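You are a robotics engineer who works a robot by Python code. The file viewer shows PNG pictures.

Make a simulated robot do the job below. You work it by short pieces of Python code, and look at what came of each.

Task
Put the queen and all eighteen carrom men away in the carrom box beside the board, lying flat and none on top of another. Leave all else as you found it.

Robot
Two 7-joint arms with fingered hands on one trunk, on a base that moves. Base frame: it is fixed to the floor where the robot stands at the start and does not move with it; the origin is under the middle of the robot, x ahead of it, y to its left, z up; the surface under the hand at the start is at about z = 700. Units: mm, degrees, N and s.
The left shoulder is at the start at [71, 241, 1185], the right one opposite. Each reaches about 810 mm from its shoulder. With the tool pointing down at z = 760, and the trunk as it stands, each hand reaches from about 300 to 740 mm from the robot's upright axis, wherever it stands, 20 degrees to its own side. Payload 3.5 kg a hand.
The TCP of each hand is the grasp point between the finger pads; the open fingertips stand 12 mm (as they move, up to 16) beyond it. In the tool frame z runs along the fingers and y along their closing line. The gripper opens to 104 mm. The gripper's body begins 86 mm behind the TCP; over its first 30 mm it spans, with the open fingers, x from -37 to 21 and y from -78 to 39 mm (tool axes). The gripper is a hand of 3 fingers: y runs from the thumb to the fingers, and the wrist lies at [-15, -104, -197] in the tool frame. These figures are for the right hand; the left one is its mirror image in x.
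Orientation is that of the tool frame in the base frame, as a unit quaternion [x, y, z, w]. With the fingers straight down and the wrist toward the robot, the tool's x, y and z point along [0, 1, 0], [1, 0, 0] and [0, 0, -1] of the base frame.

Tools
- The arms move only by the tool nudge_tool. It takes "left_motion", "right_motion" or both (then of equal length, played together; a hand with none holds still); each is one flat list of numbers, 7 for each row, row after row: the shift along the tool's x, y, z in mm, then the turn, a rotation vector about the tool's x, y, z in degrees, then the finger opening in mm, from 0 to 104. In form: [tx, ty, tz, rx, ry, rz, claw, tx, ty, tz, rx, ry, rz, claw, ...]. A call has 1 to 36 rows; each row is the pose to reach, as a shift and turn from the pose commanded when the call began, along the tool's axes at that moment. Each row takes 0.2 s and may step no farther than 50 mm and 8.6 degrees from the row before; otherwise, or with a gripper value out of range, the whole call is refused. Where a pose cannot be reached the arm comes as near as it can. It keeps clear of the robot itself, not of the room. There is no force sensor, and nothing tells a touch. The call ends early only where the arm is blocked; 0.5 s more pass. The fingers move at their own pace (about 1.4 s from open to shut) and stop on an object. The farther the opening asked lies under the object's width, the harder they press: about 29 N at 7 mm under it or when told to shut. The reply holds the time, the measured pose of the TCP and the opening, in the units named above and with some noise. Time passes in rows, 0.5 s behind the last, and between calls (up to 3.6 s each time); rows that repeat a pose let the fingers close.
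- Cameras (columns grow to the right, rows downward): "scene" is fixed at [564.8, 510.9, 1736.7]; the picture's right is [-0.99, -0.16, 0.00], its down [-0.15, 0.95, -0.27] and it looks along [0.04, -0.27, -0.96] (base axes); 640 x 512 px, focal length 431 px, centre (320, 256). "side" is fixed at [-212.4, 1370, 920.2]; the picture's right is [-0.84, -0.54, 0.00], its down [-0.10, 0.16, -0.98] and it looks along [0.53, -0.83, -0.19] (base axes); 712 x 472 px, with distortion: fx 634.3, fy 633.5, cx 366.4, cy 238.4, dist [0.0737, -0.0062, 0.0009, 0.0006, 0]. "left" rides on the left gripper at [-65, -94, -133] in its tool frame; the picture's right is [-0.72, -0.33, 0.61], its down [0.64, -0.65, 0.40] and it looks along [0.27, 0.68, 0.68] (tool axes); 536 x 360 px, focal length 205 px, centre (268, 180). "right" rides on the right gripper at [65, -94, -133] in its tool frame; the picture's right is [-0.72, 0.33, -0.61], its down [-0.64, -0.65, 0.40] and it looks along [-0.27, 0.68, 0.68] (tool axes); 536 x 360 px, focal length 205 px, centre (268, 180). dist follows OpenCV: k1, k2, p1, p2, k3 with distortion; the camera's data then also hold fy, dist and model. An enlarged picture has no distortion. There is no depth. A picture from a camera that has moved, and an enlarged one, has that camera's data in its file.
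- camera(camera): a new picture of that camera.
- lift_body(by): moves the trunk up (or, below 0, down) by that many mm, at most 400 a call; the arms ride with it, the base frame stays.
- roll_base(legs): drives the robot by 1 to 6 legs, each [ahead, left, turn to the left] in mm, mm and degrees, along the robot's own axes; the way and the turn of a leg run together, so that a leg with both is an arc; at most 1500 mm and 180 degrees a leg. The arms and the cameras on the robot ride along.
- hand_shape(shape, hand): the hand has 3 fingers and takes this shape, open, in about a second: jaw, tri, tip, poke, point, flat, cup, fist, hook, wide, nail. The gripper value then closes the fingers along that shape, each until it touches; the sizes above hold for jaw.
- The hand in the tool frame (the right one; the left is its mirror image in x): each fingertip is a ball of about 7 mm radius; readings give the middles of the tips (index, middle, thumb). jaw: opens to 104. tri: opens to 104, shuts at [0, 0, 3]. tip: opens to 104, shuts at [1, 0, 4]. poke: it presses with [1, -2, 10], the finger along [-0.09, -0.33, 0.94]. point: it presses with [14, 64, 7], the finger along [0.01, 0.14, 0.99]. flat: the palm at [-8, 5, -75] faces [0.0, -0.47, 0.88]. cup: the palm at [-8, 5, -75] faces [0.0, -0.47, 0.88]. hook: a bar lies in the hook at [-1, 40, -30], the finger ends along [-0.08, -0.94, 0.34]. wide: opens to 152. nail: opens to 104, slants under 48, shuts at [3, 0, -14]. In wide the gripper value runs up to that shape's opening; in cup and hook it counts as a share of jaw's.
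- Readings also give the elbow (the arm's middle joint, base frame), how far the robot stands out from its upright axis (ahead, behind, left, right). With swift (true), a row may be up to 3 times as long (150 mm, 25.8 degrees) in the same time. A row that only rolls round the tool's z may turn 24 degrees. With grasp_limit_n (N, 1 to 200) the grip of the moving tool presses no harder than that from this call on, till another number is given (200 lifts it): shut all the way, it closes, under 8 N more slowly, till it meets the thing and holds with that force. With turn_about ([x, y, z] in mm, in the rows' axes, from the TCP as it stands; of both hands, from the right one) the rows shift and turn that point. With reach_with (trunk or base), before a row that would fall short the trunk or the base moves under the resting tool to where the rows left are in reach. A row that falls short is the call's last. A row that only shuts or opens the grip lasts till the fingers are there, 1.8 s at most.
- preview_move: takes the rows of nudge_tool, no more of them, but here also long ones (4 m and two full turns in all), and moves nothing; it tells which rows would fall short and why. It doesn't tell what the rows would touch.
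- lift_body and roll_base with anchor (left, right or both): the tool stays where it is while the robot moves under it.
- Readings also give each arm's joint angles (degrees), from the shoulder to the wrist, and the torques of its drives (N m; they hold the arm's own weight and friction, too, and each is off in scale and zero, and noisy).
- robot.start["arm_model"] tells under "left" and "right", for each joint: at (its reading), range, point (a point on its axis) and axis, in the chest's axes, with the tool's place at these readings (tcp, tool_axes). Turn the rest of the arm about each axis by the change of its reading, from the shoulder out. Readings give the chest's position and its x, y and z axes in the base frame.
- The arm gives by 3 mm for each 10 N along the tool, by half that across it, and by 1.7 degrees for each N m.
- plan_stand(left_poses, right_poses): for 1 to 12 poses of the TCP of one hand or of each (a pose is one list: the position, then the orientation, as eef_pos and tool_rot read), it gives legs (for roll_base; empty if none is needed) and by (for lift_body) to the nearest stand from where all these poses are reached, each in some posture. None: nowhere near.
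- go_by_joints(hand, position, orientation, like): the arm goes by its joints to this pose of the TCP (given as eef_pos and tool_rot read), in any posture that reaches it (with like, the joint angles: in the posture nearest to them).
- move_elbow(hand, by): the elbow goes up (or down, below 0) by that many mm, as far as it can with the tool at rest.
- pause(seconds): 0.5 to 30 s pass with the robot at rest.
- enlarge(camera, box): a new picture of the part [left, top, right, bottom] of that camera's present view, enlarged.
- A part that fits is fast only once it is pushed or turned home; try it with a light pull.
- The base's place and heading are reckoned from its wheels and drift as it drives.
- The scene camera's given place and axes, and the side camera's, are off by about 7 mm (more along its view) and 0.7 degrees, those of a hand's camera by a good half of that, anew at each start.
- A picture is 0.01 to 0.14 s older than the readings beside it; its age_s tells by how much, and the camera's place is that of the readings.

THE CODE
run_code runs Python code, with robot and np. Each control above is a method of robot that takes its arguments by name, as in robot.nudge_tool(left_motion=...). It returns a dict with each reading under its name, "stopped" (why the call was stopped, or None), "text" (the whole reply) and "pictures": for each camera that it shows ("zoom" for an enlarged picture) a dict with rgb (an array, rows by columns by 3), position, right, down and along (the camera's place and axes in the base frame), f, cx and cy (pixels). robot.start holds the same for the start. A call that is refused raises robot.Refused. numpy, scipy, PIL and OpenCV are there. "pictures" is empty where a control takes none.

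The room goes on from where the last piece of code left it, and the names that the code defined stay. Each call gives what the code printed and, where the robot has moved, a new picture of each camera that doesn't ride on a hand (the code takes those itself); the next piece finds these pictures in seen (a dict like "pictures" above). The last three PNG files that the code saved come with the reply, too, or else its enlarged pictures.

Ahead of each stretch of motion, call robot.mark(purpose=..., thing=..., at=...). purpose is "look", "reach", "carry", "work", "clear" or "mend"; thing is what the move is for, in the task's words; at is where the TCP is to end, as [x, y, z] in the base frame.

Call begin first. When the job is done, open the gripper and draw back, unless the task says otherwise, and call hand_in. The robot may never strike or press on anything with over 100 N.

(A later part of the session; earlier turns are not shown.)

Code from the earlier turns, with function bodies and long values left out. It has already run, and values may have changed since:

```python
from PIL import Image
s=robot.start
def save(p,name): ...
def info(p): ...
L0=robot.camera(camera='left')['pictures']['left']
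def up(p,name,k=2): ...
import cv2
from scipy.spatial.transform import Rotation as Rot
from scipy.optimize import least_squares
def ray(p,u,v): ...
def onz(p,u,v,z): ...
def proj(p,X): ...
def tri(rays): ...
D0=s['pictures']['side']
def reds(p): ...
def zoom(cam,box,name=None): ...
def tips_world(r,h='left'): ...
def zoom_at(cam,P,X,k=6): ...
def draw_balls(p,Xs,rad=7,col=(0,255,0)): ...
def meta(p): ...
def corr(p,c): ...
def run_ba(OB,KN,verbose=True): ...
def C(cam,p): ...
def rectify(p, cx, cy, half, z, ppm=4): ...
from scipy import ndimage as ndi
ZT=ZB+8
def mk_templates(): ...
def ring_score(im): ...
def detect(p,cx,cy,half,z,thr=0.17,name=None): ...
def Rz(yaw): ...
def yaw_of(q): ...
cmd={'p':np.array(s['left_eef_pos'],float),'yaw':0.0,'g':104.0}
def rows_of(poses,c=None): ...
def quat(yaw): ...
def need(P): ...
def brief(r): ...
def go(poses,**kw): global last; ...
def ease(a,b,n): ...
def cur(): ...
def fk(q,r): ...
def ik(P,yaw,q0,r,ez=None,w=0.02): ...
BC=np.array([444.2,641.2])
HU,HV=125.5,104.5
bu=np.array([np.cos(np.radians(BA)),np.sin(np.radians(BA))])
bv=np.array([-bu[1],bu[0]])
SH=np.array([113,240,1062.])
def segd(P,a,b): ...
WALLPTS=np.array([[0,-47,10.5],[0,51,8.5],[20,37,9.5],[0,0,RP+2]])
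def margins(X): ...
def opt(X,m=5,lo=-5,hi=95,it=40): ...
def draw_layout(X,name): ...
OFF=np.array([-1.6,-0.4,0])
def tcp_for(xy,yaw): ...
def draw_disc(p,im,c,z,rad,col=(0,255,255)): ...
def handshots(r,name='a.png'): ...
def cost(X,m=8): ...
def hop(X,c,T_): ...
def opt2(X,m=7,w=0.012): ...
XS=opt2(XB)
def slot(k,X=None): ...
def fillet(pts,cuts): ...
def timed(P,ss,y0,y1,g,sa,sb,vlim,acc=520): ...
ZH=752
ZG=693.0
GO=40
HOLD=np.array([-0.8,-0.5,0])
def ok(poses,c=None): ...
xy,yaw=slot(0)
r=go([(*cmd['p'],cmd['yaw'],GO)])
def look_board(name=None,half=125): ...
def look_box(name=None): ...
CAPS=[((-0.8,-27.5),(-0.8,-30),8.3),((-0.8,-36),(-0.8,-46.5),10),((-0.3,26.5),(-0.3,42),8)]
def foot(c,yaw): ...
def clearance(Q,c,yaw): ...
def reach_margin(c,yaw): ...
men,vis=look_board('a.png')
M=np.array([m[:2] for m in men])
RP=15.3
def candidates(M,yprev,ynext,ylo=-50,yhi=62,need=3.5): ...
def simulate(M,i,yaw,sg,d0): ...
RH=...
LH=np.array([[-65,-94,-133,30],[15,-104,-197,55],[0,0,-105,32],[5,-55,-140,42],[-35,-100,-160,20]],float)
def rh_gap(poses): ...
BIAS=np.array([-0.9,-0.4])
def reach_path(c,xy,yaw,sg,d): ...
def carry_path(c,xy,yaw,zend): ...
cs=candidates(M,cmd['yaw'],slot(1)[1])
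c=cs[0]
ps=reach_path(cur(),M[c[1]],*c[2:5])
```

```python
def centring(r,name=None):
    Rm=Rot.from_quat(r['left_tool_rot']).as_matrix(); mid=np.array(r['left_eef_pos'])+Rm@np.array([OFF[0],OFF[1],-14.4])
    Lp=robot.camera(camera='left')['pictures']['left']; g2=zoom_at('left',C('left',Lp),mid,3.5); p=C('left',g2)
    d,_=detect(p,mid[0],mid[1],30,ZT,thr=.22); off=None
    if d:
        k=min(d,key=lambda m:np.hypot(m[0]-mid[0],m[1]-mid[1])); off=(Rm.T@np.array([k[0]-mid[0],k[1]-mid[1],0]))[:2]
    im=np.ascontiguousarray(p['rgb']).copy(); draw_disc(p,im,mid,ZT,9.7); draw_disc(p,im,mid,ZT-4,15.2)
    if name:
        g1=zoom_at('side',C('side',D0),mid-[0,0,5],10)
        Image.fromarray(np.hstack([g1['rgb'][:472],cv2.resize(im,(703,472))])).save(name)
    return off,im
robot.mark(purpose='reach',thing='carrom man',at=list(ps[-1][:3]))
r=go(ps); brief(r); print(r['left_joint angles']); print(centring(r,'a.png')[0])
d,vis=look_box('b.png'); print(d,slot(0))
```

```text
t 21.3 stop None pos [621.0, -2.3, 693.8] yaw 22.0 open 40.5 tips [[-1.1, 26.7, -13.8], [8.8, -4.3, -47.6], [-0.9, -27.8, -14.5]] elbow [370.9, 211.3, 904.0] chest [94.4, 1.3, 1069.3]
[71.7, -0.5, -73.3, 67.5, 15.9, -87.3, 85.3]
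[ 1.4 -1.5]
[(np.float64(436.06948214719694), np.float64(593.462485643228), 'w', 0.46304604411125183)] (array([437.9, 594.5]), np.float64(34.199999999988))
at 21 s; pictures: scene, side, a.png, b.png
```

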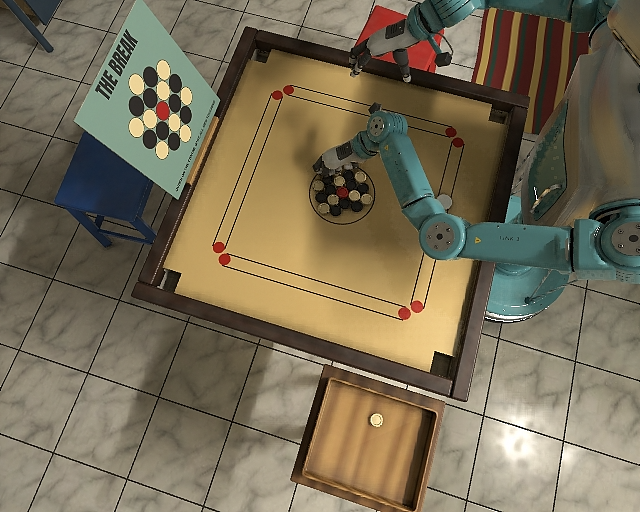

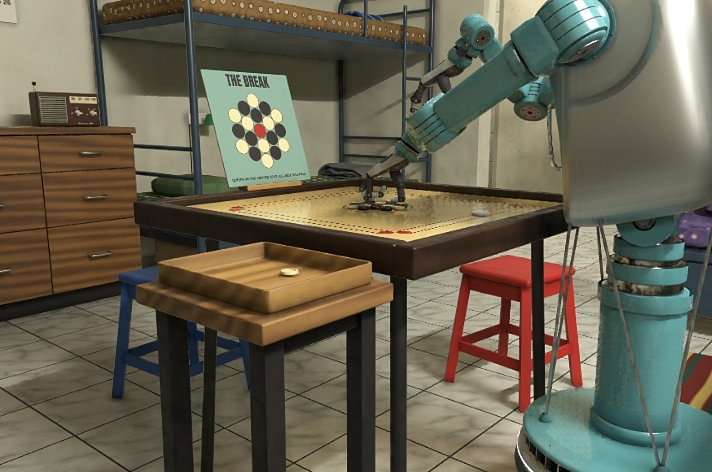

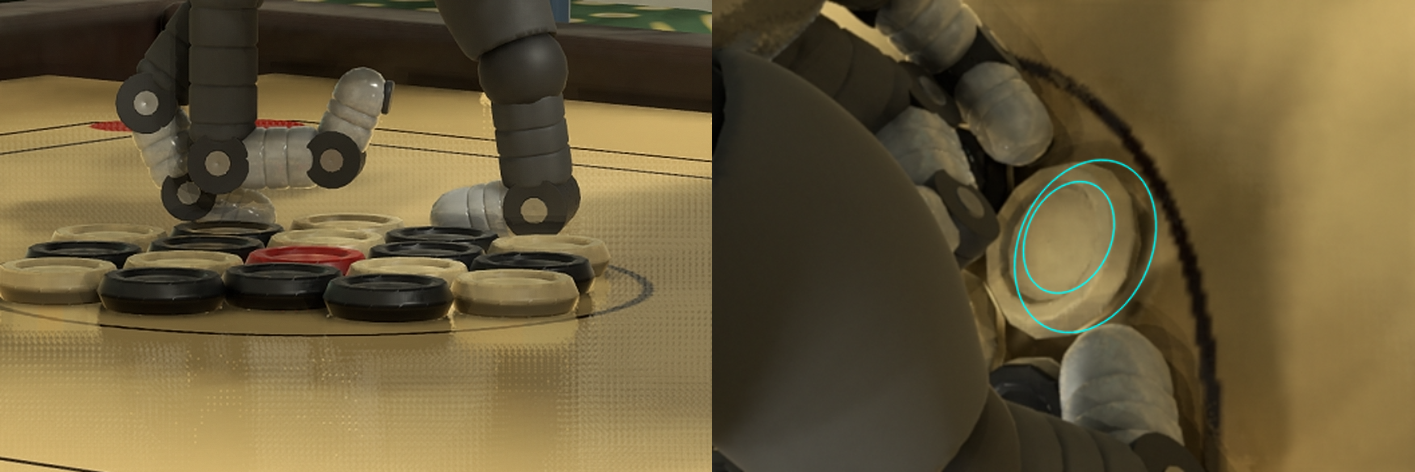

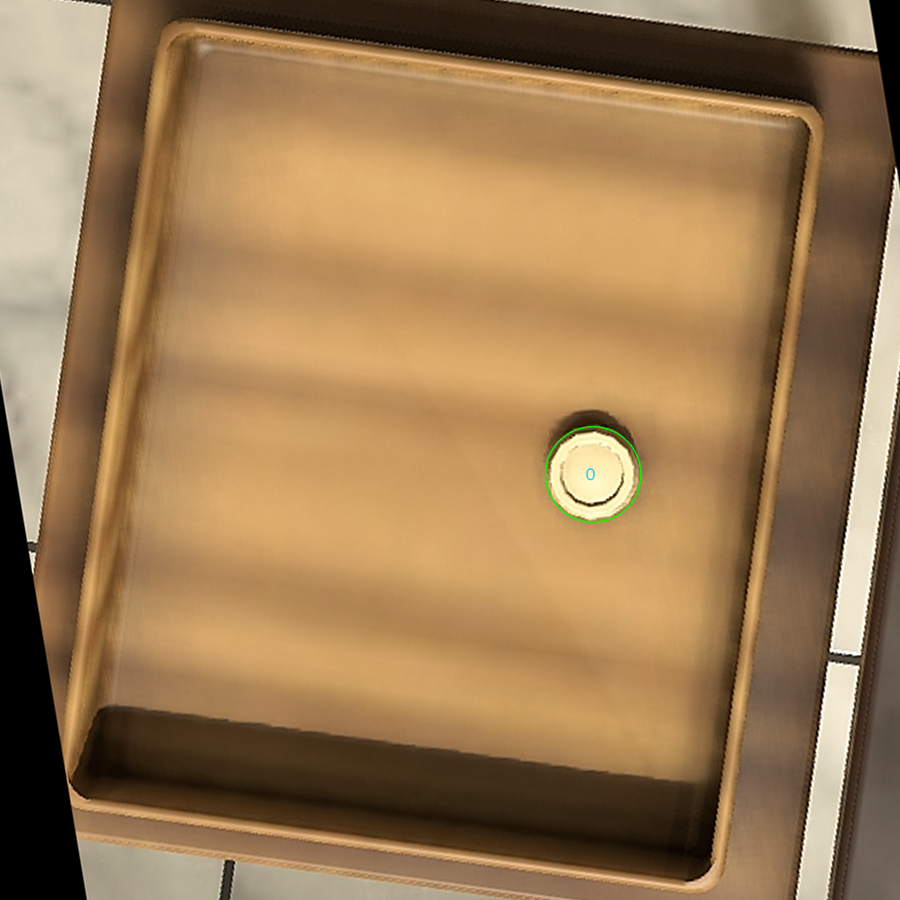

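```python
def shut():
    r=go([(*cmd['p'],cmd['yaw'],0)],grasp_limit_n=5); return r
def carry(k,thing='carrom man'):
    xy,yaw=slot(k); ps=carry_path(cur(),xy,yaw,657.8); g,t=ok(ps); assert g,t
    robot.mark(purpose='carry',thing=thing,at=list(ps[-1][:3]))
    r=go(ps); return r,ps
r=shut(); brief(r)
assert 21<r['left_opening']<31
r,ps=carry(1); brief(r); print(np.array(ps)[[0,1,2,3,4,5,-1]]); print(r['left_joint angles'])
handshots(r)
```

```text
t 22.8 stop None pos [621.0, -2.2, 693.7] yaw 22.0 open 25.3 tips [[-3.0, 19.0, -13.5], [8.8, -3.1, -53.3], [-1.9, -21.5, -15.1]] elbow [370.6, 210.4, 900.3] chest [94.1, 1.4, 1069.4]
t 27.8 stop None pos [548.5, 666.5, 659.1] yaw 71.6 open 24.4 tips [[-3.0, 19.0, -13.5], [9.6, -2.7, -56.9], [-1.9, -21.5, -15.1]] elbow [248.1, 482.8, 941.0] chest [94.2, 1.1, 1069.2]
[[621.4  -0.7 700.7  22.    0. ]
 [621.4  -0.7 708.9  22.    0. ]
 [620.8   4.3 726.5  22.    0. ]
 [617.3  36.3 740.7  23.6   0. ]
 [612.2  83.8 746.   26.4   0. ]
 [606.9 131.7 749.2  29.6   0. ]
 [548.6 666.8 657.8  71.6   0. ]]
[57.8, 57.1, -49.3, 49.7, 35.5, -57.9, 73.6]
at 28 s; pictures: scene, side, a.png
```

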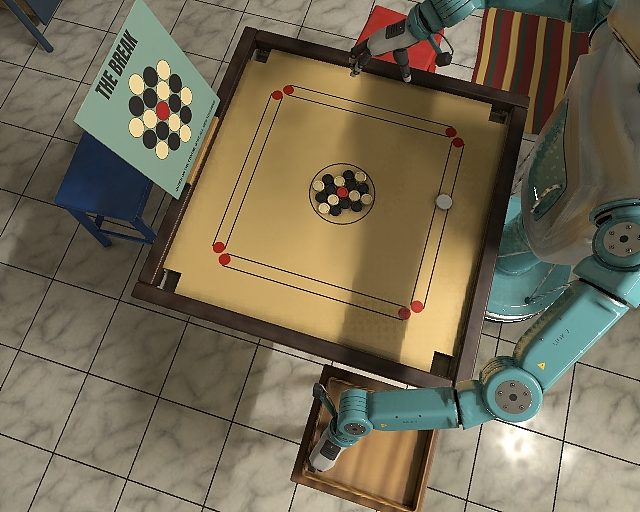

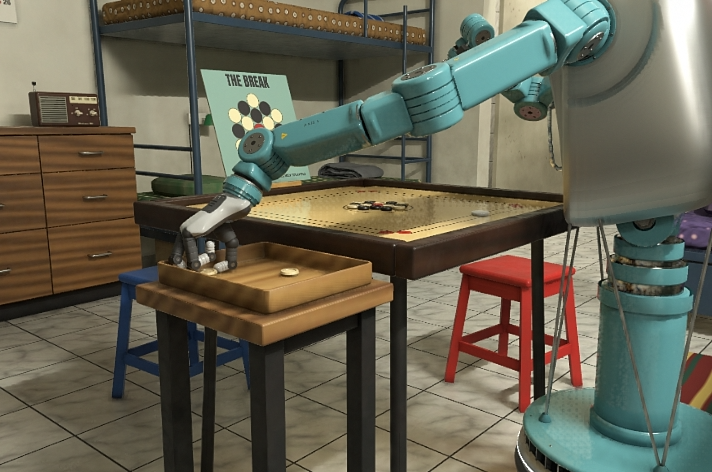

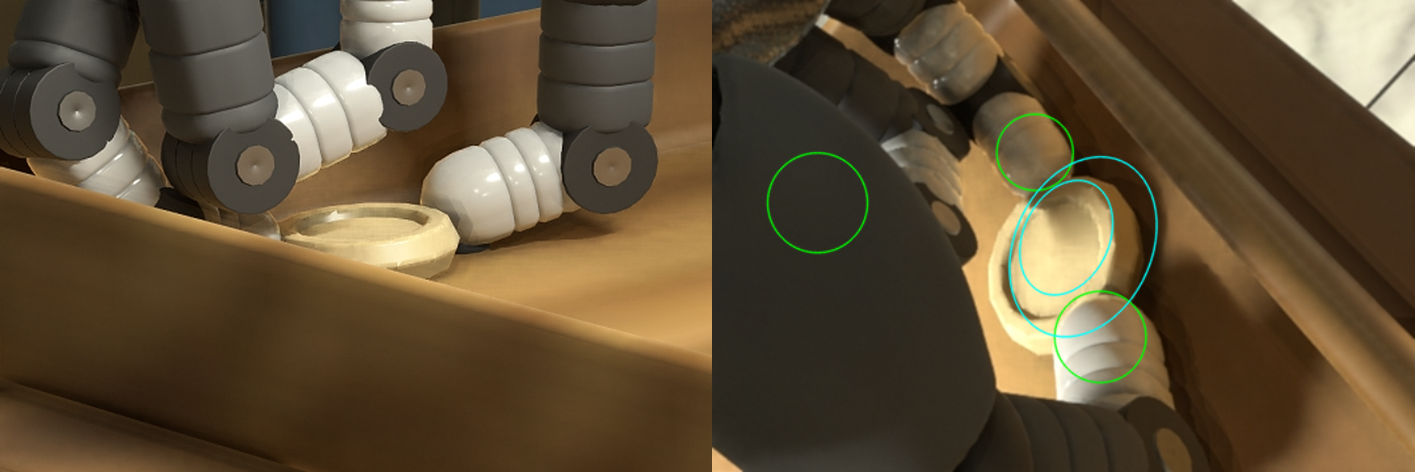

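```python
GO=39; ZF=658.5; placed=2
def reach_path(c,xy,yaw,sg,d):
    a=np.array(c[:3]); tg=tcp_for(np.array(xy)+BIAS,yaw); ex=Rz(yaw)[:2,0]*sg; s0=tg+ex*d
    ze=698.0 if sg else ZG
    dirn=(s0-a[:2])/np.linalg.norm(s0-a[:2]); m=s0-dirn*170
    P,ss=fillet([a,[a[0],a[1],ZH],[*m,ZH],[*s0,742],[*s0,ze]],[(ZH-705,70),(60,60),(60,742-718)])
    vl=np.minimum(243,35+5*ss); vl=np.minimum(vl,(22 if sg else 12)+2.6*(ss[-1]-ss))
    ps=timed(P,ss,c[3],yaw,GO,730-a[2],ss[-1]-45,vl)
    if sg:
        n=max(1,int(round(d/4.6)))
        for k in range(1,n+1): ps.append((*(tg+ex*(d-d*k/n)),695.6 if k<n else 695.2,yaw,GO))
        ps.append((*(tg-0.5*ex),ZG,yaw,GO))
    return [tuple(float(v) for v in p) for p in ps]
def release(thing='carrom man'):
    robot.mark(purpose='clear',thing=thing,at=[float(v) for v in cmd['p']])
    return go([(*cmd['p'],cmd['yaw'],GO)])
def carry(k,thing='carrom man'):
    xy,yaw=slot(k); ps=carry_path(cur(),xy,yaw,ZF); g,t=ok(ps); assert g,t
    robot.mark(purpose='carry',thing=thing,at=list(ps[-1][:3]))
    r=go(ps); return r,ps
def fetch(name=None):
    global men,M,thing,vis,choice
    men,vis=look_board(name); M=np.array([m[:2] for m in men]); assert len(M)==19-placed,(len(M),placed)
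    for c in candidates(M,cmd['yaw'],slot(placed)[1])[:6]:
        ps=reach_path(cur(),M[c[1]],*c[2:5]); g,t=ok(ps)
        if g and rh_gap(ps)>18 and c[6]<1.5: break
    else: raise Exception('no candidate '+t)
    choice=c; thing='queen' if men[c[1]][2]=='r' else 'carrom man'
    print('pick',np.array(c),M[c[1]],men[c[1]][2])
    robot.mark(purpose='reach',thing=thing,at=list(ps[-1][:3]))
    r=go(ps); print(' at',r['time'],np.array(r['left_eef_pos'])-cmd['p'],'open',r['left_opening'],'elbow',r['left_elbow'],r['stopped'])
    return r
r=release(); brief(r)
r=fetch('a.png'); print(centring(r,'b.png')[0]); d,v=look_box('c.png'); print(np.array([m[:2] for m in d]),slot(1))
```

```text
t 29.3 stop None pos [548.3, 666.4, 658.7] yaw 71.6 open 43.4 tips [[-0.7, 29.0, -14.2], [9.6, -4.3, -47.2], [-1.4, -27.9, -14.6]] elbow [248.1, 482.8, 941.0] chest [94.3, 1.2, 1069.1]
pick [  8.6  13.  -34.   -1.    8.   -3.7   0.   14.9] [558.1   6.8] w
 at 34.6 [-0.  -1.2  0.5] open 40.2 elbow [342.7, 322.5, 884.7] None
[ 4.1 -3.1]
[[545.5 666.9]
 [436.1 593.4]] (array([549.2, 666.1]), np.float64(71.61853701348583))
at 35 s; pictures: scene, side, a.png, b.png, c.png
```

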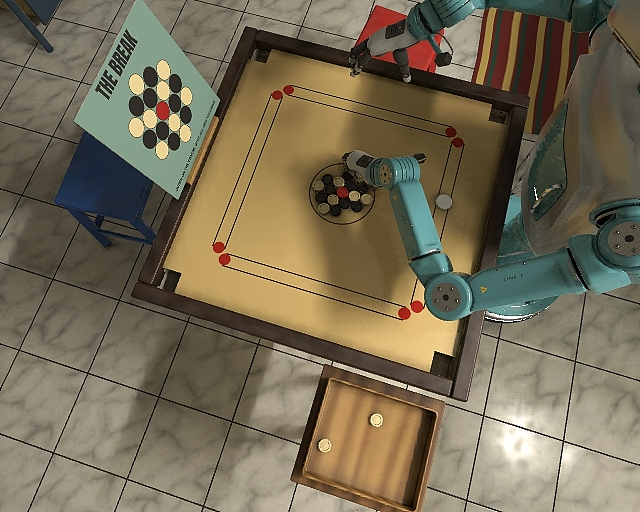

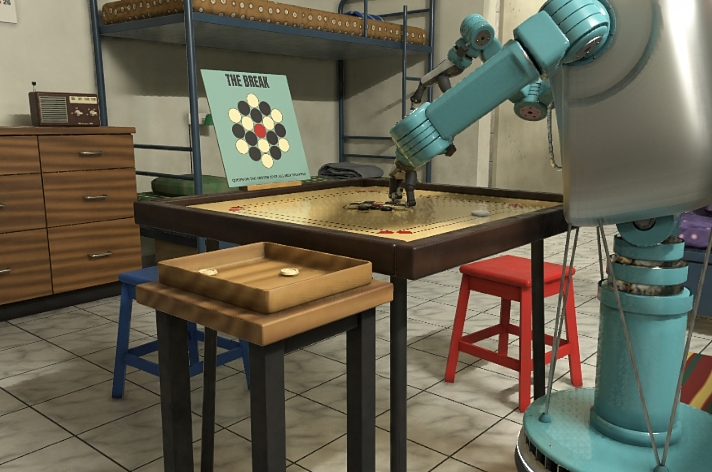

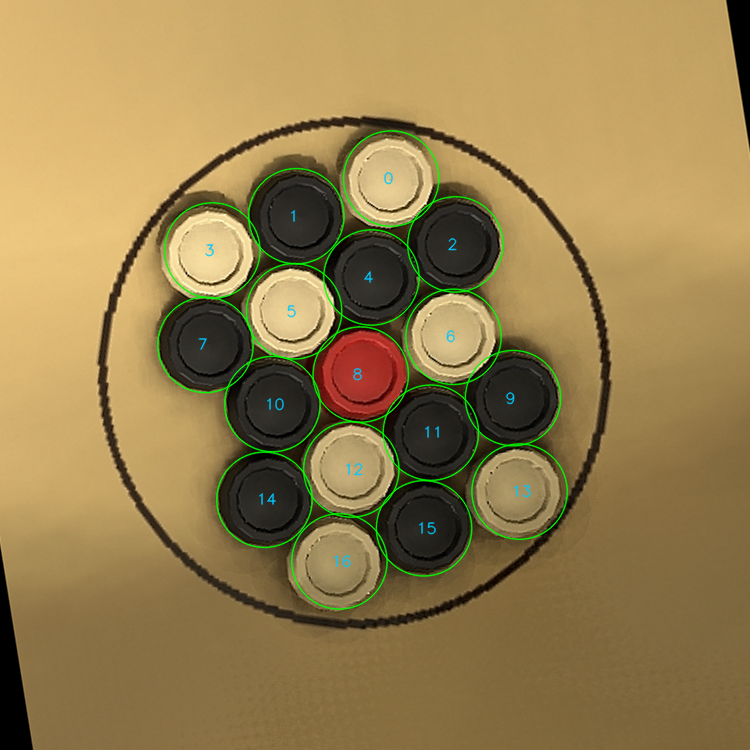

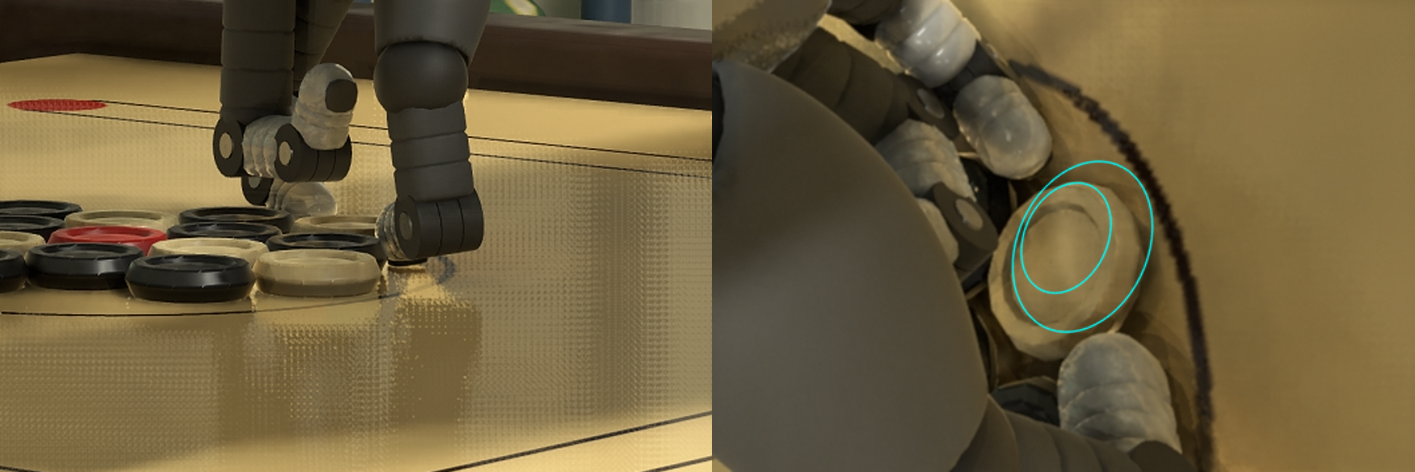

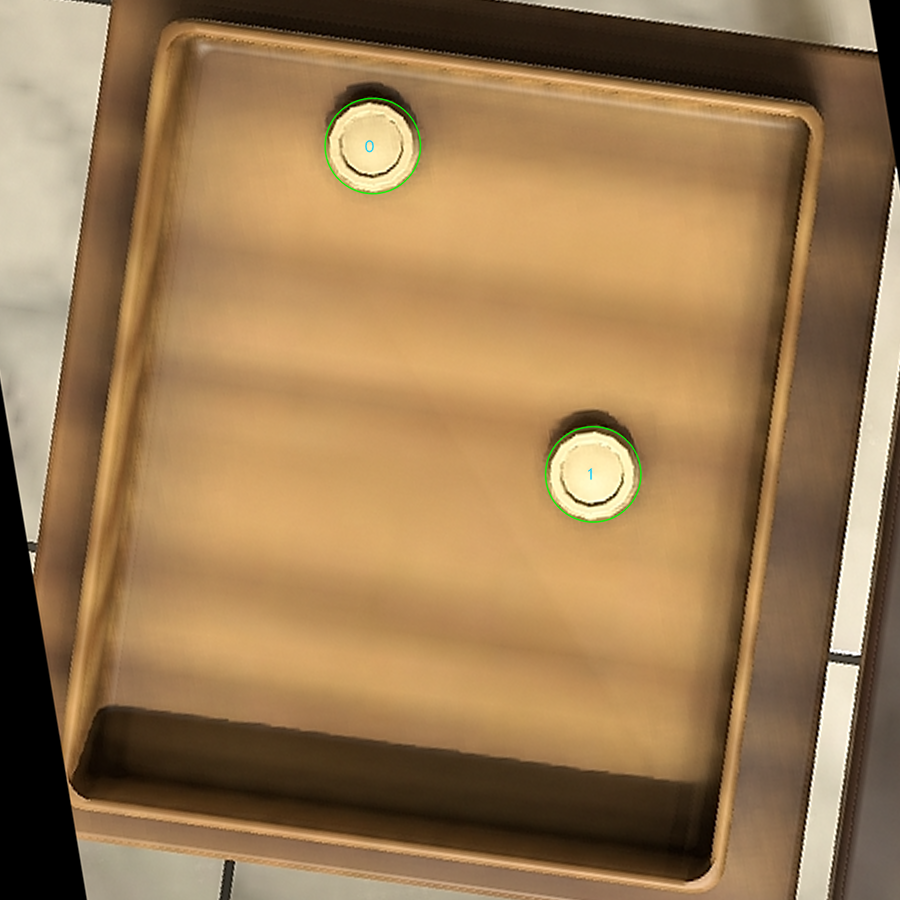

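```python
def fit_in_hand(p,c0,z=ZT,rng_=7):
    # score model contours (dish rim, top rim, equator) by edge direction in the picture
    a=np.asarray(p['rgb']).astype(np.float32); g=np.log(cv2.GaussianBlur(a.mean(-1),(0,0),1.3)+10)
    gx=cv2.Sobel(g,cv2.CV_32F,1,0)/8; gy=cv2.Sobel(g,cv2.CV_32F,0,1)/8
    th=np.linspace(0,2*np.pi,90,endpoint=False); U=np.c_[np.cos(th),np.sin(th),0*th]
    def sc(c):
        tot=0
        for rad,dz,w in ((10.1,0,1.0),(15.2,-4,1.0)):
            X=np.array([c[0],c[1],z+dz])+rad*U; uv=proj(p,X)-.5; tn=np.roll(uv,-1,0)-np.roll(uv,1,0); tn/=np.linalg.norm(tn,axis=1)[:,None]
            ax=ndi.map_coordinates(gx,[uv[:,1],uv[:,0]],order=1); ay=ndi.map_coordinates(gy,[uv[:,1],uv[:,0]],order=1)
            nn=abs(ax*tn[:,1]-ay*tn[:,0]); tt=abs(ax*tn[:,0]+ay*tn[:,1]); tot+=w*np.mean((nn-tt)/(np.hypot(ax,ay)+0.03))
        return tot
    best=max((sc(c0[:2]+np.array([i,j])),i,j) for i in np.arange(-rng_,rng_+.1,.7) for j in np.arange(-rng_,rng_+.1,.7))
    best=max((sc(c0[:2]+np.array([best[1]+i,best[2]+j])),best[1]+i,best[2]+j) for i in np.arange(-.6,.7,.2) for j in np.arange(-.6,.7,.2))
    return c0[:2]+np.array(best[1:]),best[0]
def centring(r,name=None):
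    Rm=Rot.from_quat(r['left_tool_rot']).as_matrix()
    Lp=robot.camera(camera='left')['pictures']['left']
    mid=np.array(r['left_eef_pos'])+Rm@np.array([OFF[0],OFF[1],-14.4])
    g2=zoom_at('left',C('left',Lp),mid,3.5); p=C('left',g2)
    c,q=fit_in_hand(p,mid); off=(Rm.T@np.array([*(c-mid[:2]),0]))[:2]
    im=np.ascontiguousarray(p['rgb']).copy(); draw_disc(p,im,c,ZT,10.1); draw_disc(p,im,c,ZT-4,15.2)
    for sy in (-27,26): 
        u,v=proj(p,mid+Rm@np.array([0,sy,0])); cv2.circle(im,(int(u),int(v)),3,(0,255,0),-1)
    cv2.putText(im,'%.1f %.1f q%.2f'%(*off,q),(8,24),0,.7,(255,255,255),2)
    if name: Image.fromarray(cv2.resize(im,None,fx=2,fy=2)).save(name)
    return off,q,im,c
off,q,im,c=centring(r,'a.png'); print(off,q,c,M[choice[1]],r['left_tool_rot'])
p=C('right',zoom_at('right',C('right',robot.camera(camera='right')['pictures']['right']),np.array([*c,ZT]),3)); im=np.ascontiguousarray(p['rgb']).copy(); draw_disc(p,im,c,ZT,10.1); Image.fromarray(im).save('b.png')
```

```text
[ 4.7 -2.8] 0.7207613186360904 [557.8  11.1] [558.1   6.8] [0.883, 0.47, -0.002, -0.001]
at 35 s; pictures: a.png, b.png
```

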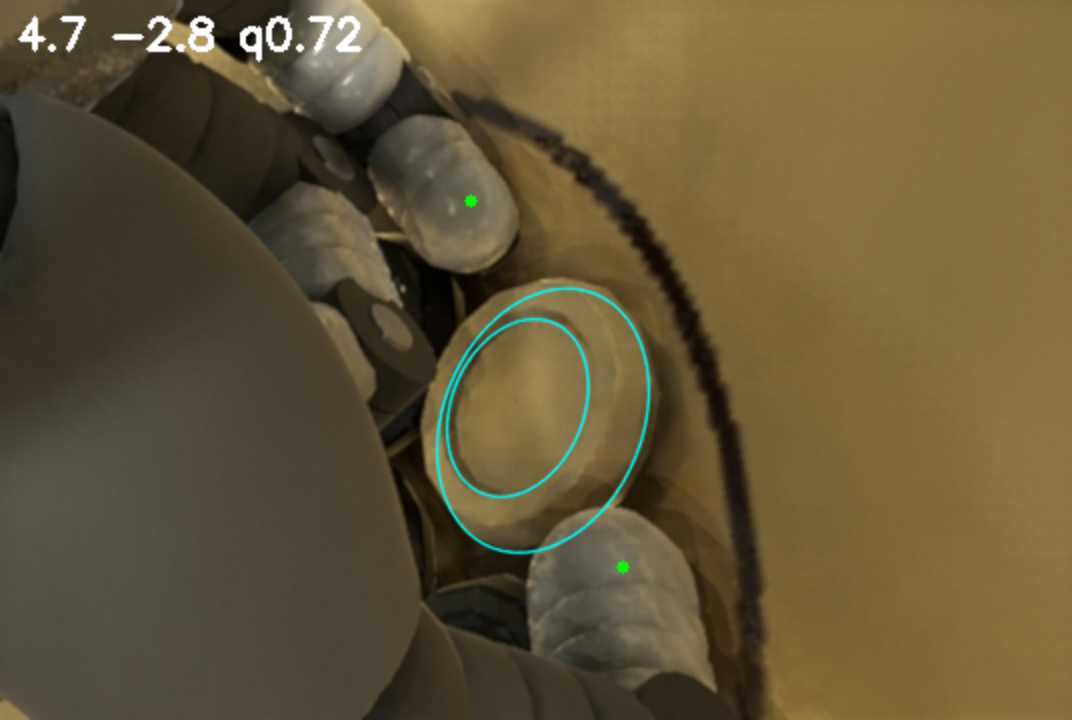

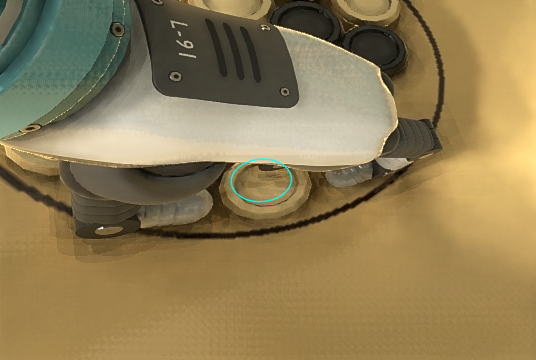

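```python
def ext(p,r):
    Rm=Rot.from_quat(r['left_tool_rot']).as_matrix()
    return Rm.T@(p['position']-np.array(r['left_eef_pos'])),Rm.T@np.array([p['right'],p['down'],p['along']]).T
print(ext(L0,s)[0],np.round(ext(L0,s)[1],3).tolist())
for k in range(4):
    q=robot.camera(camera='left'); p=q['pictures']['left']; print(list(q.keys())[:6], p['position'], ext(p,r)[0], np.round(ext(p,r)[1][:,2],3).tolist())
print(np.array(r['left_eef_pos']),cmd)
```

```text
[ -65.4  -93.  -132.4] [[-0.719, 0.64, 0.269], [-0.326, -0.653, 0.684], [0.614, 0.404, 0.678]]
['stopped', 'text', 'taken', 'pictures'] [444.7   6.5 826.4] [ -64.2  -94.9 -132.4] [0.272, 0.684, 0.676]
['stopped', 'text', 'taken', 'pictures'] [444.7   6.5 826.4] [ -64.2  -94.9 -132.4] [0.272, 0.684, 0.676]
['stopped', 'text', 'taken', 'pictures'] [444.7   6.5 826.4] [ -64.2  -94.9 -132.4] [0.272, 0.684, 0.676]
['stopped', 'text', 'taken', 'pictures'] [444.7   6.5 826.4] [ -64.2  -94.9 -132.4] [0.272, 0.684, 0.676]
[558.7   6.7 693.5] {'p': array([558.7,   7.9, 693. ]), 'yaw': -34.0, 'g': 39.0}
at 35 s; pictures: none, as the robot has not moved
```

```python
EXT_R=ext(L0,s)[1]; EXT_P=np.array([-65,-94,-133.])
WIN=[196,151,349,254]
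def toolcam():
    p=zoom('left',WIN); R0_=Rz(0); q=dict(p)
    # virtual world: tool at yaw 0, TCP at (0,0,693.5)
    q['position']=np.array([0,0,693.5])+R0_@EXT_P; q['right'],q['down'],q['along']=(R0_@EXT_R).T
    return C('left',q)
def centring(name=None,z=ZT):
    p=toolcam(); R0_=Rz(0); mid=np.array([0,0,693.5])+R0_@np.array([OFF[0],OFF[1],-14.3])
    c,q=fit_in_hand(p,mid,z); off=(R0_.T@np.array([*(c-mid[:2]),0]))[:2]
    im=np.ascontiguousarray(p['rgb']).copy(); draw_disc(p,im,c,z,10.1); draw_disc(p,im,c,z-4,15.2)
    im=draw_balls(dict(p,rgb=im),[mid+R0_@np.array([0,sy,0]) for sy in (-27.3,27.3)],7.3)
    cv2.putText(im,'%.1f %.1f q%.2f'%(*off,q),(8,24),0,.7,(255,255,255),2)
    if name: Image.fromarray(cv2.resize(im,None,fx=2,fy=2)).save(name)
    return off,q,im
off,q,im=centring('a.png'); print(off,q)
```

```text
[ 3.5 -1.8] 0.7500335534005347
at 35 s; pictures: a.png
```

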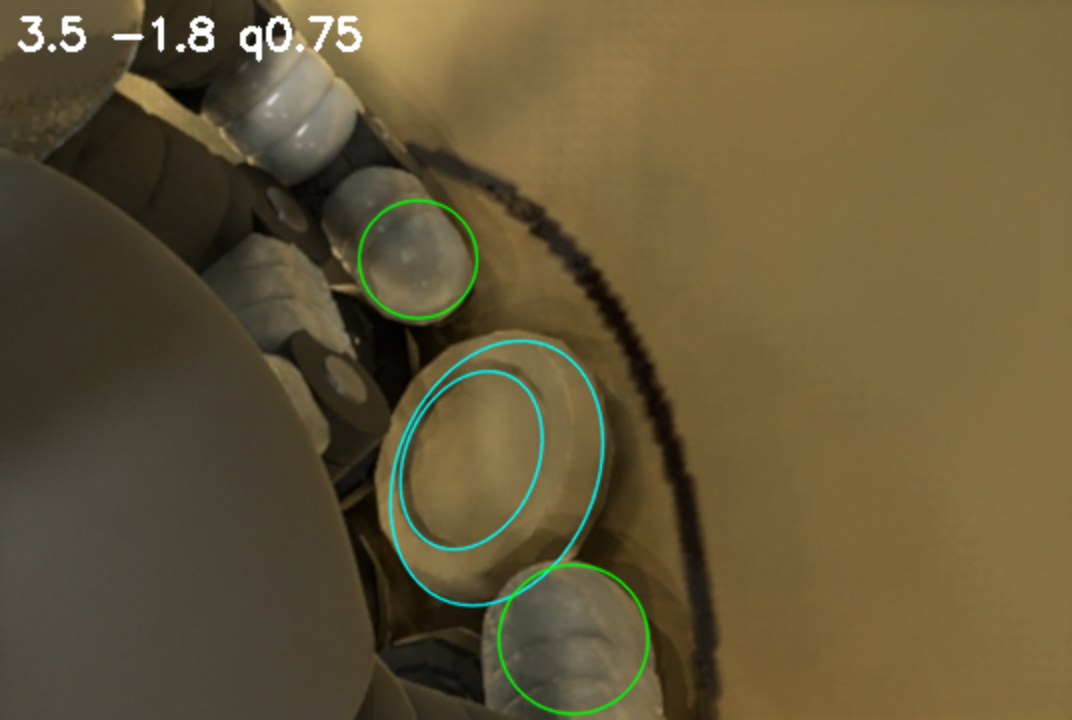

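```python
STAT=[]
def settle_and_shut(tol=1.8):
    off,q,im=centring(); STAT.append((choice[2],choice[3],*off,q)); print(' off',off,round(q,2))
    assert q>0.3 and abs(off[0])<6.5 and abs(off[1])<5,'check centring'
    if abs(off[0])>tol or abs(off[1])>3.5:
        d=Rz(cmd['yaw'])[:2,:2]@np.array([off[0]*1.05,off[1]*0.6]); p=cmd['p'][:2]+d
        r=go([(*p,693.3,cmd['yaw'],GO),(*p,693.3,cmd['yaw'],0)],grasp_limit_n=5)
    else: r=shut()
    o2,q2,im2=centring(); print(' shut',r['left_opening'],o2,round(q2,2))
    return r,im,im2
r,im,im2=settle_and_shut()
assert 21<r['left_opening']<31
r,ps=carry(placed,thing); brief(r)
o3,q3,im3=centring(); print(o3,q3)
Image.fromarray(np.hstack([im,im2,im3])).save('a.png')
```

```text
off [ 3.5 -1.8] 0.75
 shut 26.5 [-1.7 -0.8] 0.63
t 40.8 stop None pos [428.4, 669.8, 659.2] yaw 34.1 open 24.3 tips [[-2.4, 18.6, -14.4], [8.5, -4.2, -55.7], [-2.4, -20.9, -14.8]] elbow [135.0, 540.8, 1039.4] chest [95.7, 0.0, 1065.5]
[-1.2 -1.6] 0.7100488046798341
at 41 s; pictures: scene, side, a.png
```

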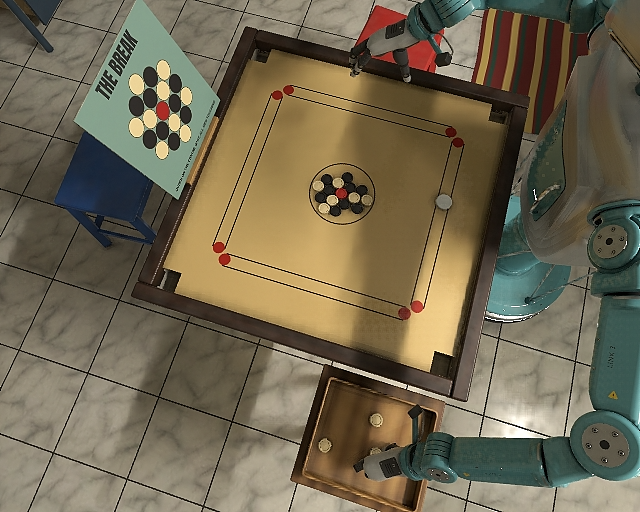

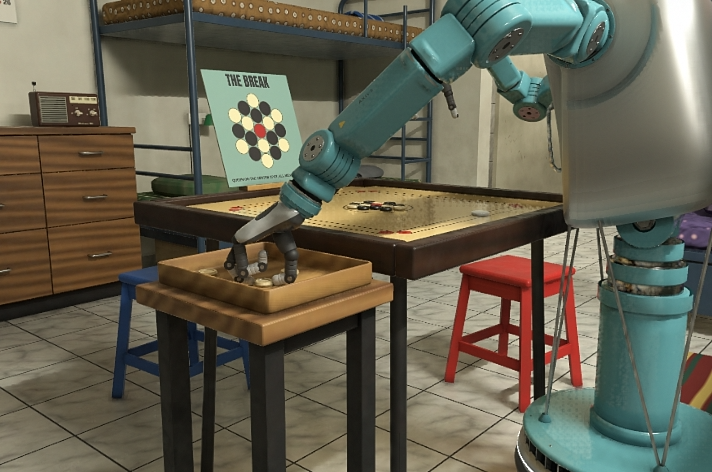

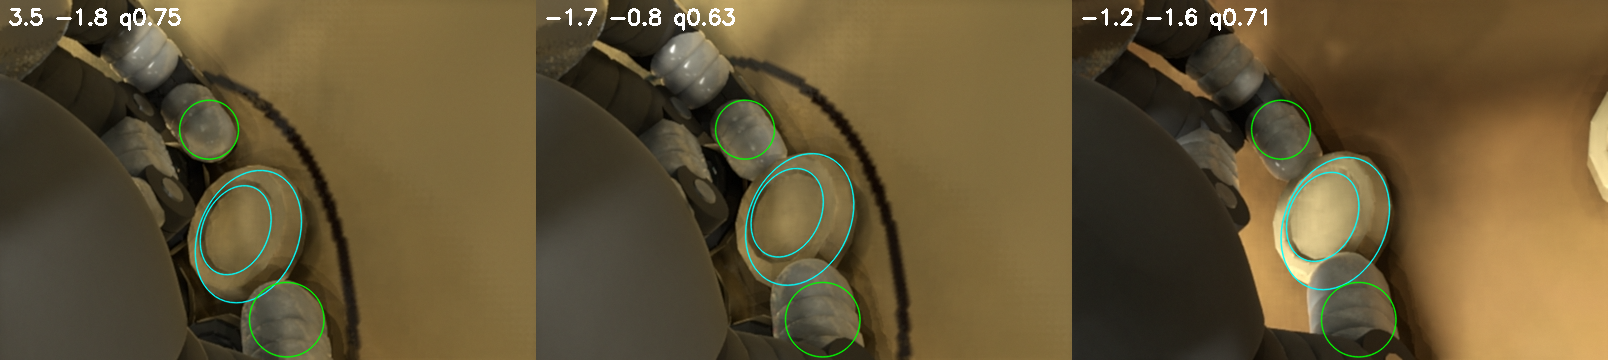

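```python
placed=3
def settle_and_shut(tol=2.0):
    global HOLD
    off,q,im=centring(); STAT.append((choice[2],choice[3],*off,q)); print(' off',off,round(q,2))
    shots.append(im)
    assert q>0.3 and abs(off[0])<6.5 and abs(off[1])<5,'check centring'
    if abs(off[0]+0.2)>tol or abs(off[1])>4:
        d=Rz(cmd['yaw'])[:2,:2]@np.array([(off[0]+0.2)*0.8,off[1]*0.5]); p=cmd['p'][:2]+d
        r=go([(*p,693.3,cmd['yaw'],GO),(*p,693.3,cmd['yaw'],0)],grasp_limit_n=5)
    else: r=shut()
    o2,q2,im2=centring(); print(' shut',r['left_opening'],o2,round(q2,2)); shots.append(im2)
    assert 21<r['left_opening']<31 and abs(o2[0])<4,'check grip'
    HOLD=np.array([OFF[0]+o2[0]+0.3,OFF[1]+0.5*o2[1]-0.5,0])
    return r
def free_margins(X,k):
    # gaps of slot k against the walls and the men before it
    P=X[k,:2]; a=np.radians(X[k,2]); y=np.array([np.cos(a),np.sin(a)]); x=np.array([-y[1],y[0]]); Q=X[:k,:2]
    gp=np.min(np.linalg.norm(Q-P,axis=1))-2*RP; gf=min((segd(Q,P-28*y,P-46*y)-10-RP).min(),(segd(Q,P+26*y,P+41*y)-8-RP).min())
    gw=min(min(HU-abs((P+wx*x+wy*y)[0])-wr,HV-abs((P+wx*x+wy*y)[1])-wr) for wx,wy,wr in WALLPTS)
    return np.array([gp,gf,gw])
def refit(name=None):
    global XS,boxvis
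    d,boxvis=look_box(name); Q=np.array([m[:2] for m in d])-BC; Q=np.c_[Q@bu,Q@bv]; Q=Q[(abs(Q[:,0])<HU-10)&(abs(Q[:,1])<HV-10)]
    assert len(Q)==placed,('box count',len(Q),placed)
    from scipy.optimize import linear_sum_assignment
    i,j=linear_sum_assignment(np.linalg.norm(XS[:placed,None,:2]-Q[None],axis=2)); dv=Q[j]-XS[:placed,:2]
    print(' box: last off',dv[-1],'others moved',np.linalg.norm(dv[:-1],axis=1).max().round(1))
    XS[:placed,:2]=Q[j]; n=19-placed; X0=XS[placed:].copy()
    f=lambda z:np.r_[np.minimum(margins(np.vstack([XS[:placed],z.reshape(n,3)]))-8,0),0.02*(z-X0.ravel())]
    lb=np.tile([-110,-90,-4],n);ub=np.tile([110,90,92],n)
    XS[placed:]=least_squares(f,np.clip(X0.ravel(),lb+1e-3,ub-1e-3),bounds=(lb,ub),max_nfev=30).x.reshape(n,3)
    g=free_margins(XS,placed); print(' slot',placed,XS[placed],'gaps',g,'worst later',min(free_margins(XS,k).min() for k in range(placed,19)).round(1))
    assert g.min()>3.5,'slot tight'
def put():
    global placed
    r,ps=carry(placed,thing); e=np.array(r['left_eef_pos'])-cmd['p']; print(' put',r['time'],e,'open',r['left_opening'],'elbow',r['left_elbow'],r['stopped'])
    o3,q3,im3=centring(); shots.append(im3)
    assert r['stopped'] is None and 21<r['left_opening']<31 and abs(e).max()<3.5,'check set-down'
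    r=release(thing); placed+=1
def sheet(name='a.png'):
    L=list(shots)
    while len(L)%3: L.append(np.zeros_like(L[0]))
    if L: Image.fromarray(np.vstack([np.hstack(L[i:i+3]) for i in range(0,len(L),3)])).save(name)
def cycles(n):
    global shots
    shots=[]
    try:
        for _ in range(n):
            r=fetch('b.png'); assert r['stopped'] is None and abs(r['left_eef_pos'][2]-ZG)<2,'check height'
            settle_and_shut(); refit('c.png'); put()
    finally: sheet()
OFF0=OFF.copy()
def tcp_for(xy,yaw): return (np.array([*xy[:2],0.])-Rz(yaw)@(OFF-np.array([0.8,-0.6,0])))[:2]
release(); cycles(2)
```

```text
pick [ 9.2  9.  -6.  -1.   6.5 -2.4  0.7 10.6] [590.8  15.4] b
 at 47.1 [ 0.4 -1.7  1.1] open 38.6 elbow [356.3, 287.2, 884.0] None
 off [0. 0.] 0.73
 shut 25.9 [-0.7 -0.7] 0.59
 box: last off [ 0.4 -2.1] others moved 3.8
 slot 3 [ 68.3 -10.2  92. ] gaps [26.4  7.9 36.9] worst later 6.8
 put 53.4 [-0.2 -0.7  0.5] open 24.3 elbow [218.7, 497.1, 943.7] None
pick [10.  12.  26.   1.  14.  -8.1  0.  37.1] [553.2  97.7] b
 at 59.8 [ 0.2 -0.2  1.3] open 40.2 elbow [337.1, 318.8, 869.4] None
 off [-1.1 -0.2] 0.78
 shut 26.9 [0.5 0.5] 0.71
 box: last off [-0.6  0.2] others moved 0.0
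 slot 4 [ 66.2 -48.3  32.8] gaps [7.8 8.3 8. ] worst later 6.9
 put 66.0 [ 0.9 -0.3  0.6] open 25.5 elbow [161.5, 533.8, 998.2] None
at 67 s; pictures: scene, side, b.png, c.png, a.png
```

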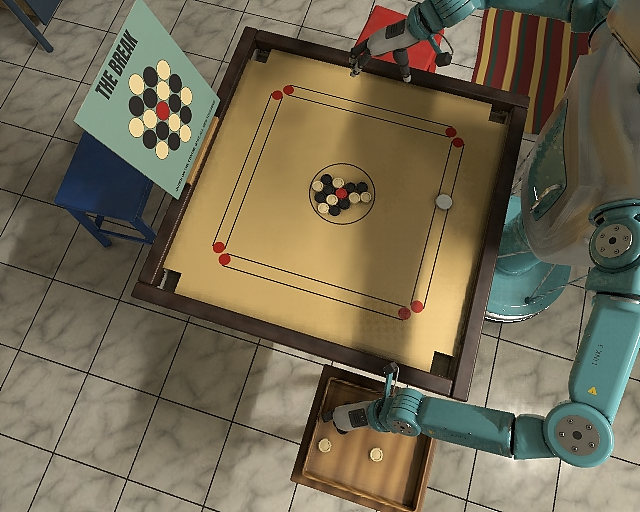

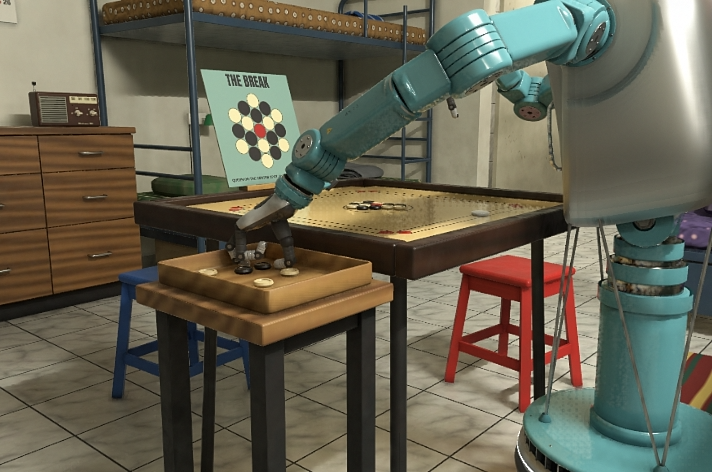

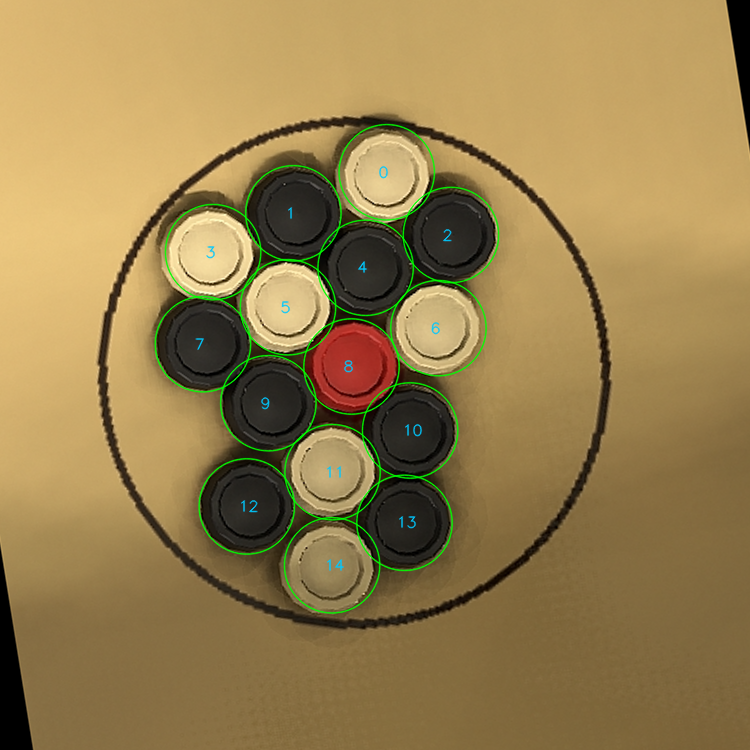

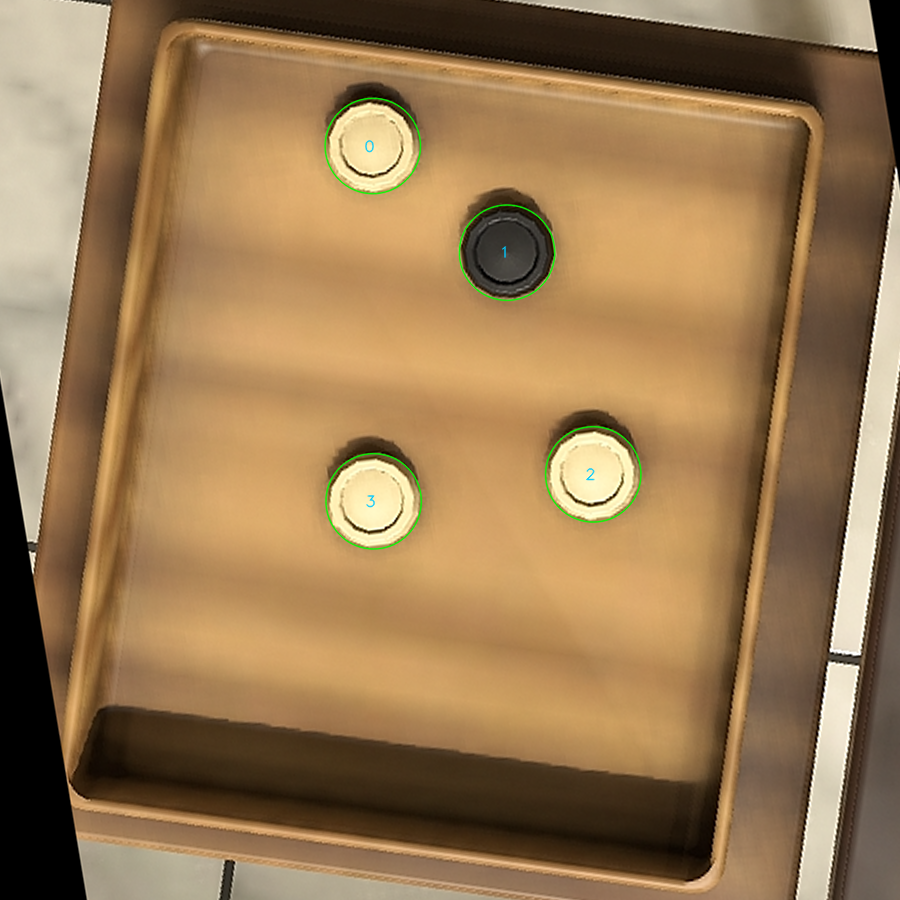

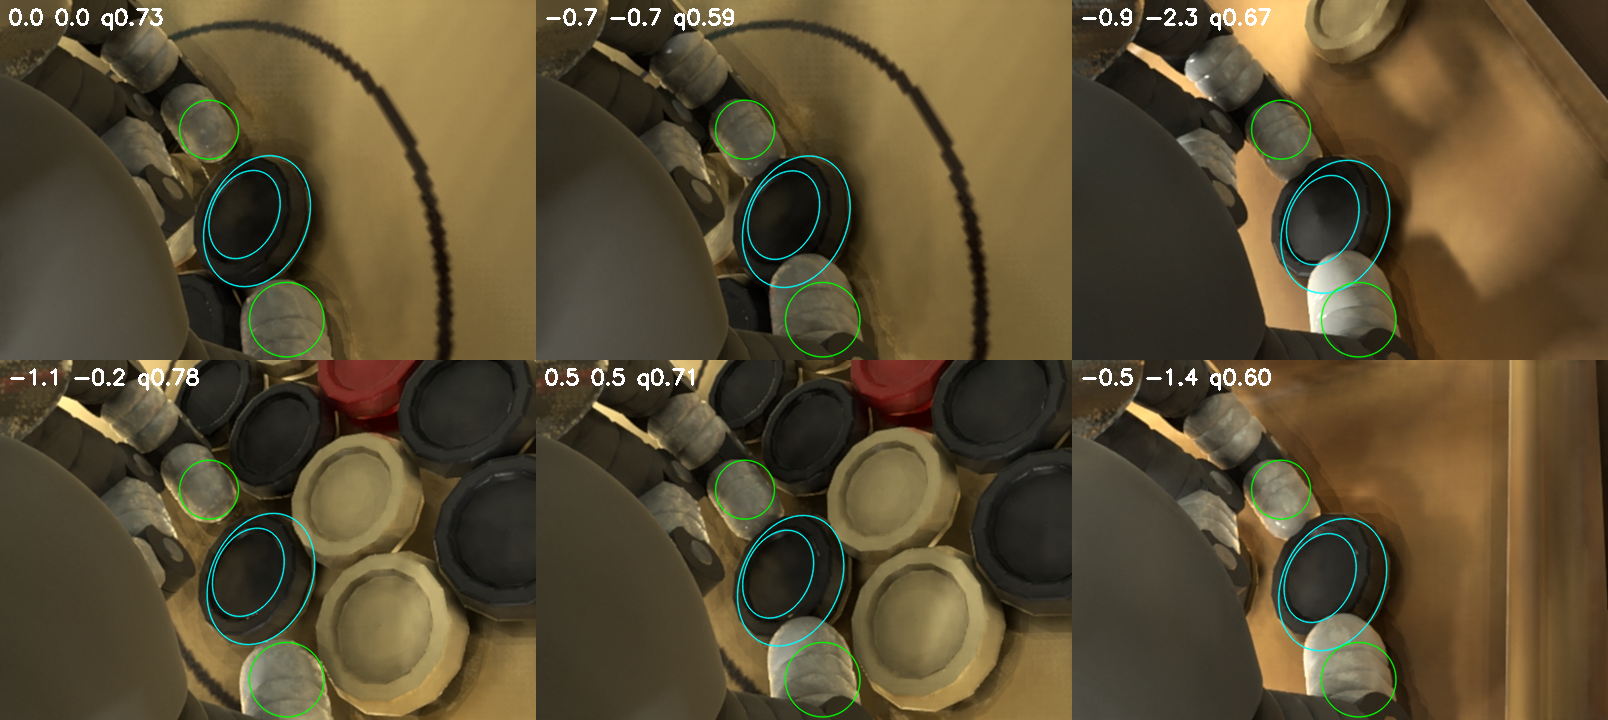

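```python
cycles(3)
```

```text
pick [10.1 13.  62.   1.   5.   0.2  1.1  5.8] [537.6  62. ] w
 at 71.7 [-0.1 -0.6  0.6] open 40.2 elbow [403.9, 232.2, 967.3] None
 off [2.8 1.9] 0.7
 shut 27.4 [-1.4 -1.6] 0.69
 box: last off [ 1.4 -1.9] others moved 0.0
 slot 5 [-56.4  10.4  75.5] gaps [ 7.5  8.7 36.2] worst later 6.0
 put 77.8 [ 0.1 -0.1  0.5] open 25.6 elbow [124.1, 541.8, 1041.1] None
pick [  2.7  12.  -50.    0.    0.    7.8   0.    0. ] [549.6  34.7] b
 at 84.2 [0.7 0.8 1.5] open 38.1 elbow [390.8, 353.5, 1018.0] None
 off [ 0.  -0.2] 0.66
 shut 26.3 [0.2 0.7] 0.66
 box: last off [ 0.2 -0.7] others moved 0.0
 slot 6 [ 33.5 -32.6  85.1] gaps [ 7.7  8.9 14.6] worst later 6.0
 put 90.9 [ 0.2 -1.3  0.5] open 25.1 elbow [210.5, 522.3, 1025.8] None
pick [10.7  2.  18.  -1.  14.  -9.   0.1 39.2] [643.9  29. ] b
 at 97.5 [-0.4 -0.7 -0.3] open 40.5 elbow [408.8, 239.1, 987.3] None
 off [0.1 1.6] 0.72
 shut 26.2 [-0.8 -3.2] 0.62
 box: last off [-1.  -0.5] others moved 0.1
 slot 7 [ 43.9 -80.6   0.6] gaps [7.8 6.8 6. ] worst later 6.0
 put 103.1 [-0.2 -0.5  0.4] open 24.3 elbow [166.9, 537.5, 1035.9] None
at 105 s; pictures: scene, side, b.png, c.png, a.png
```

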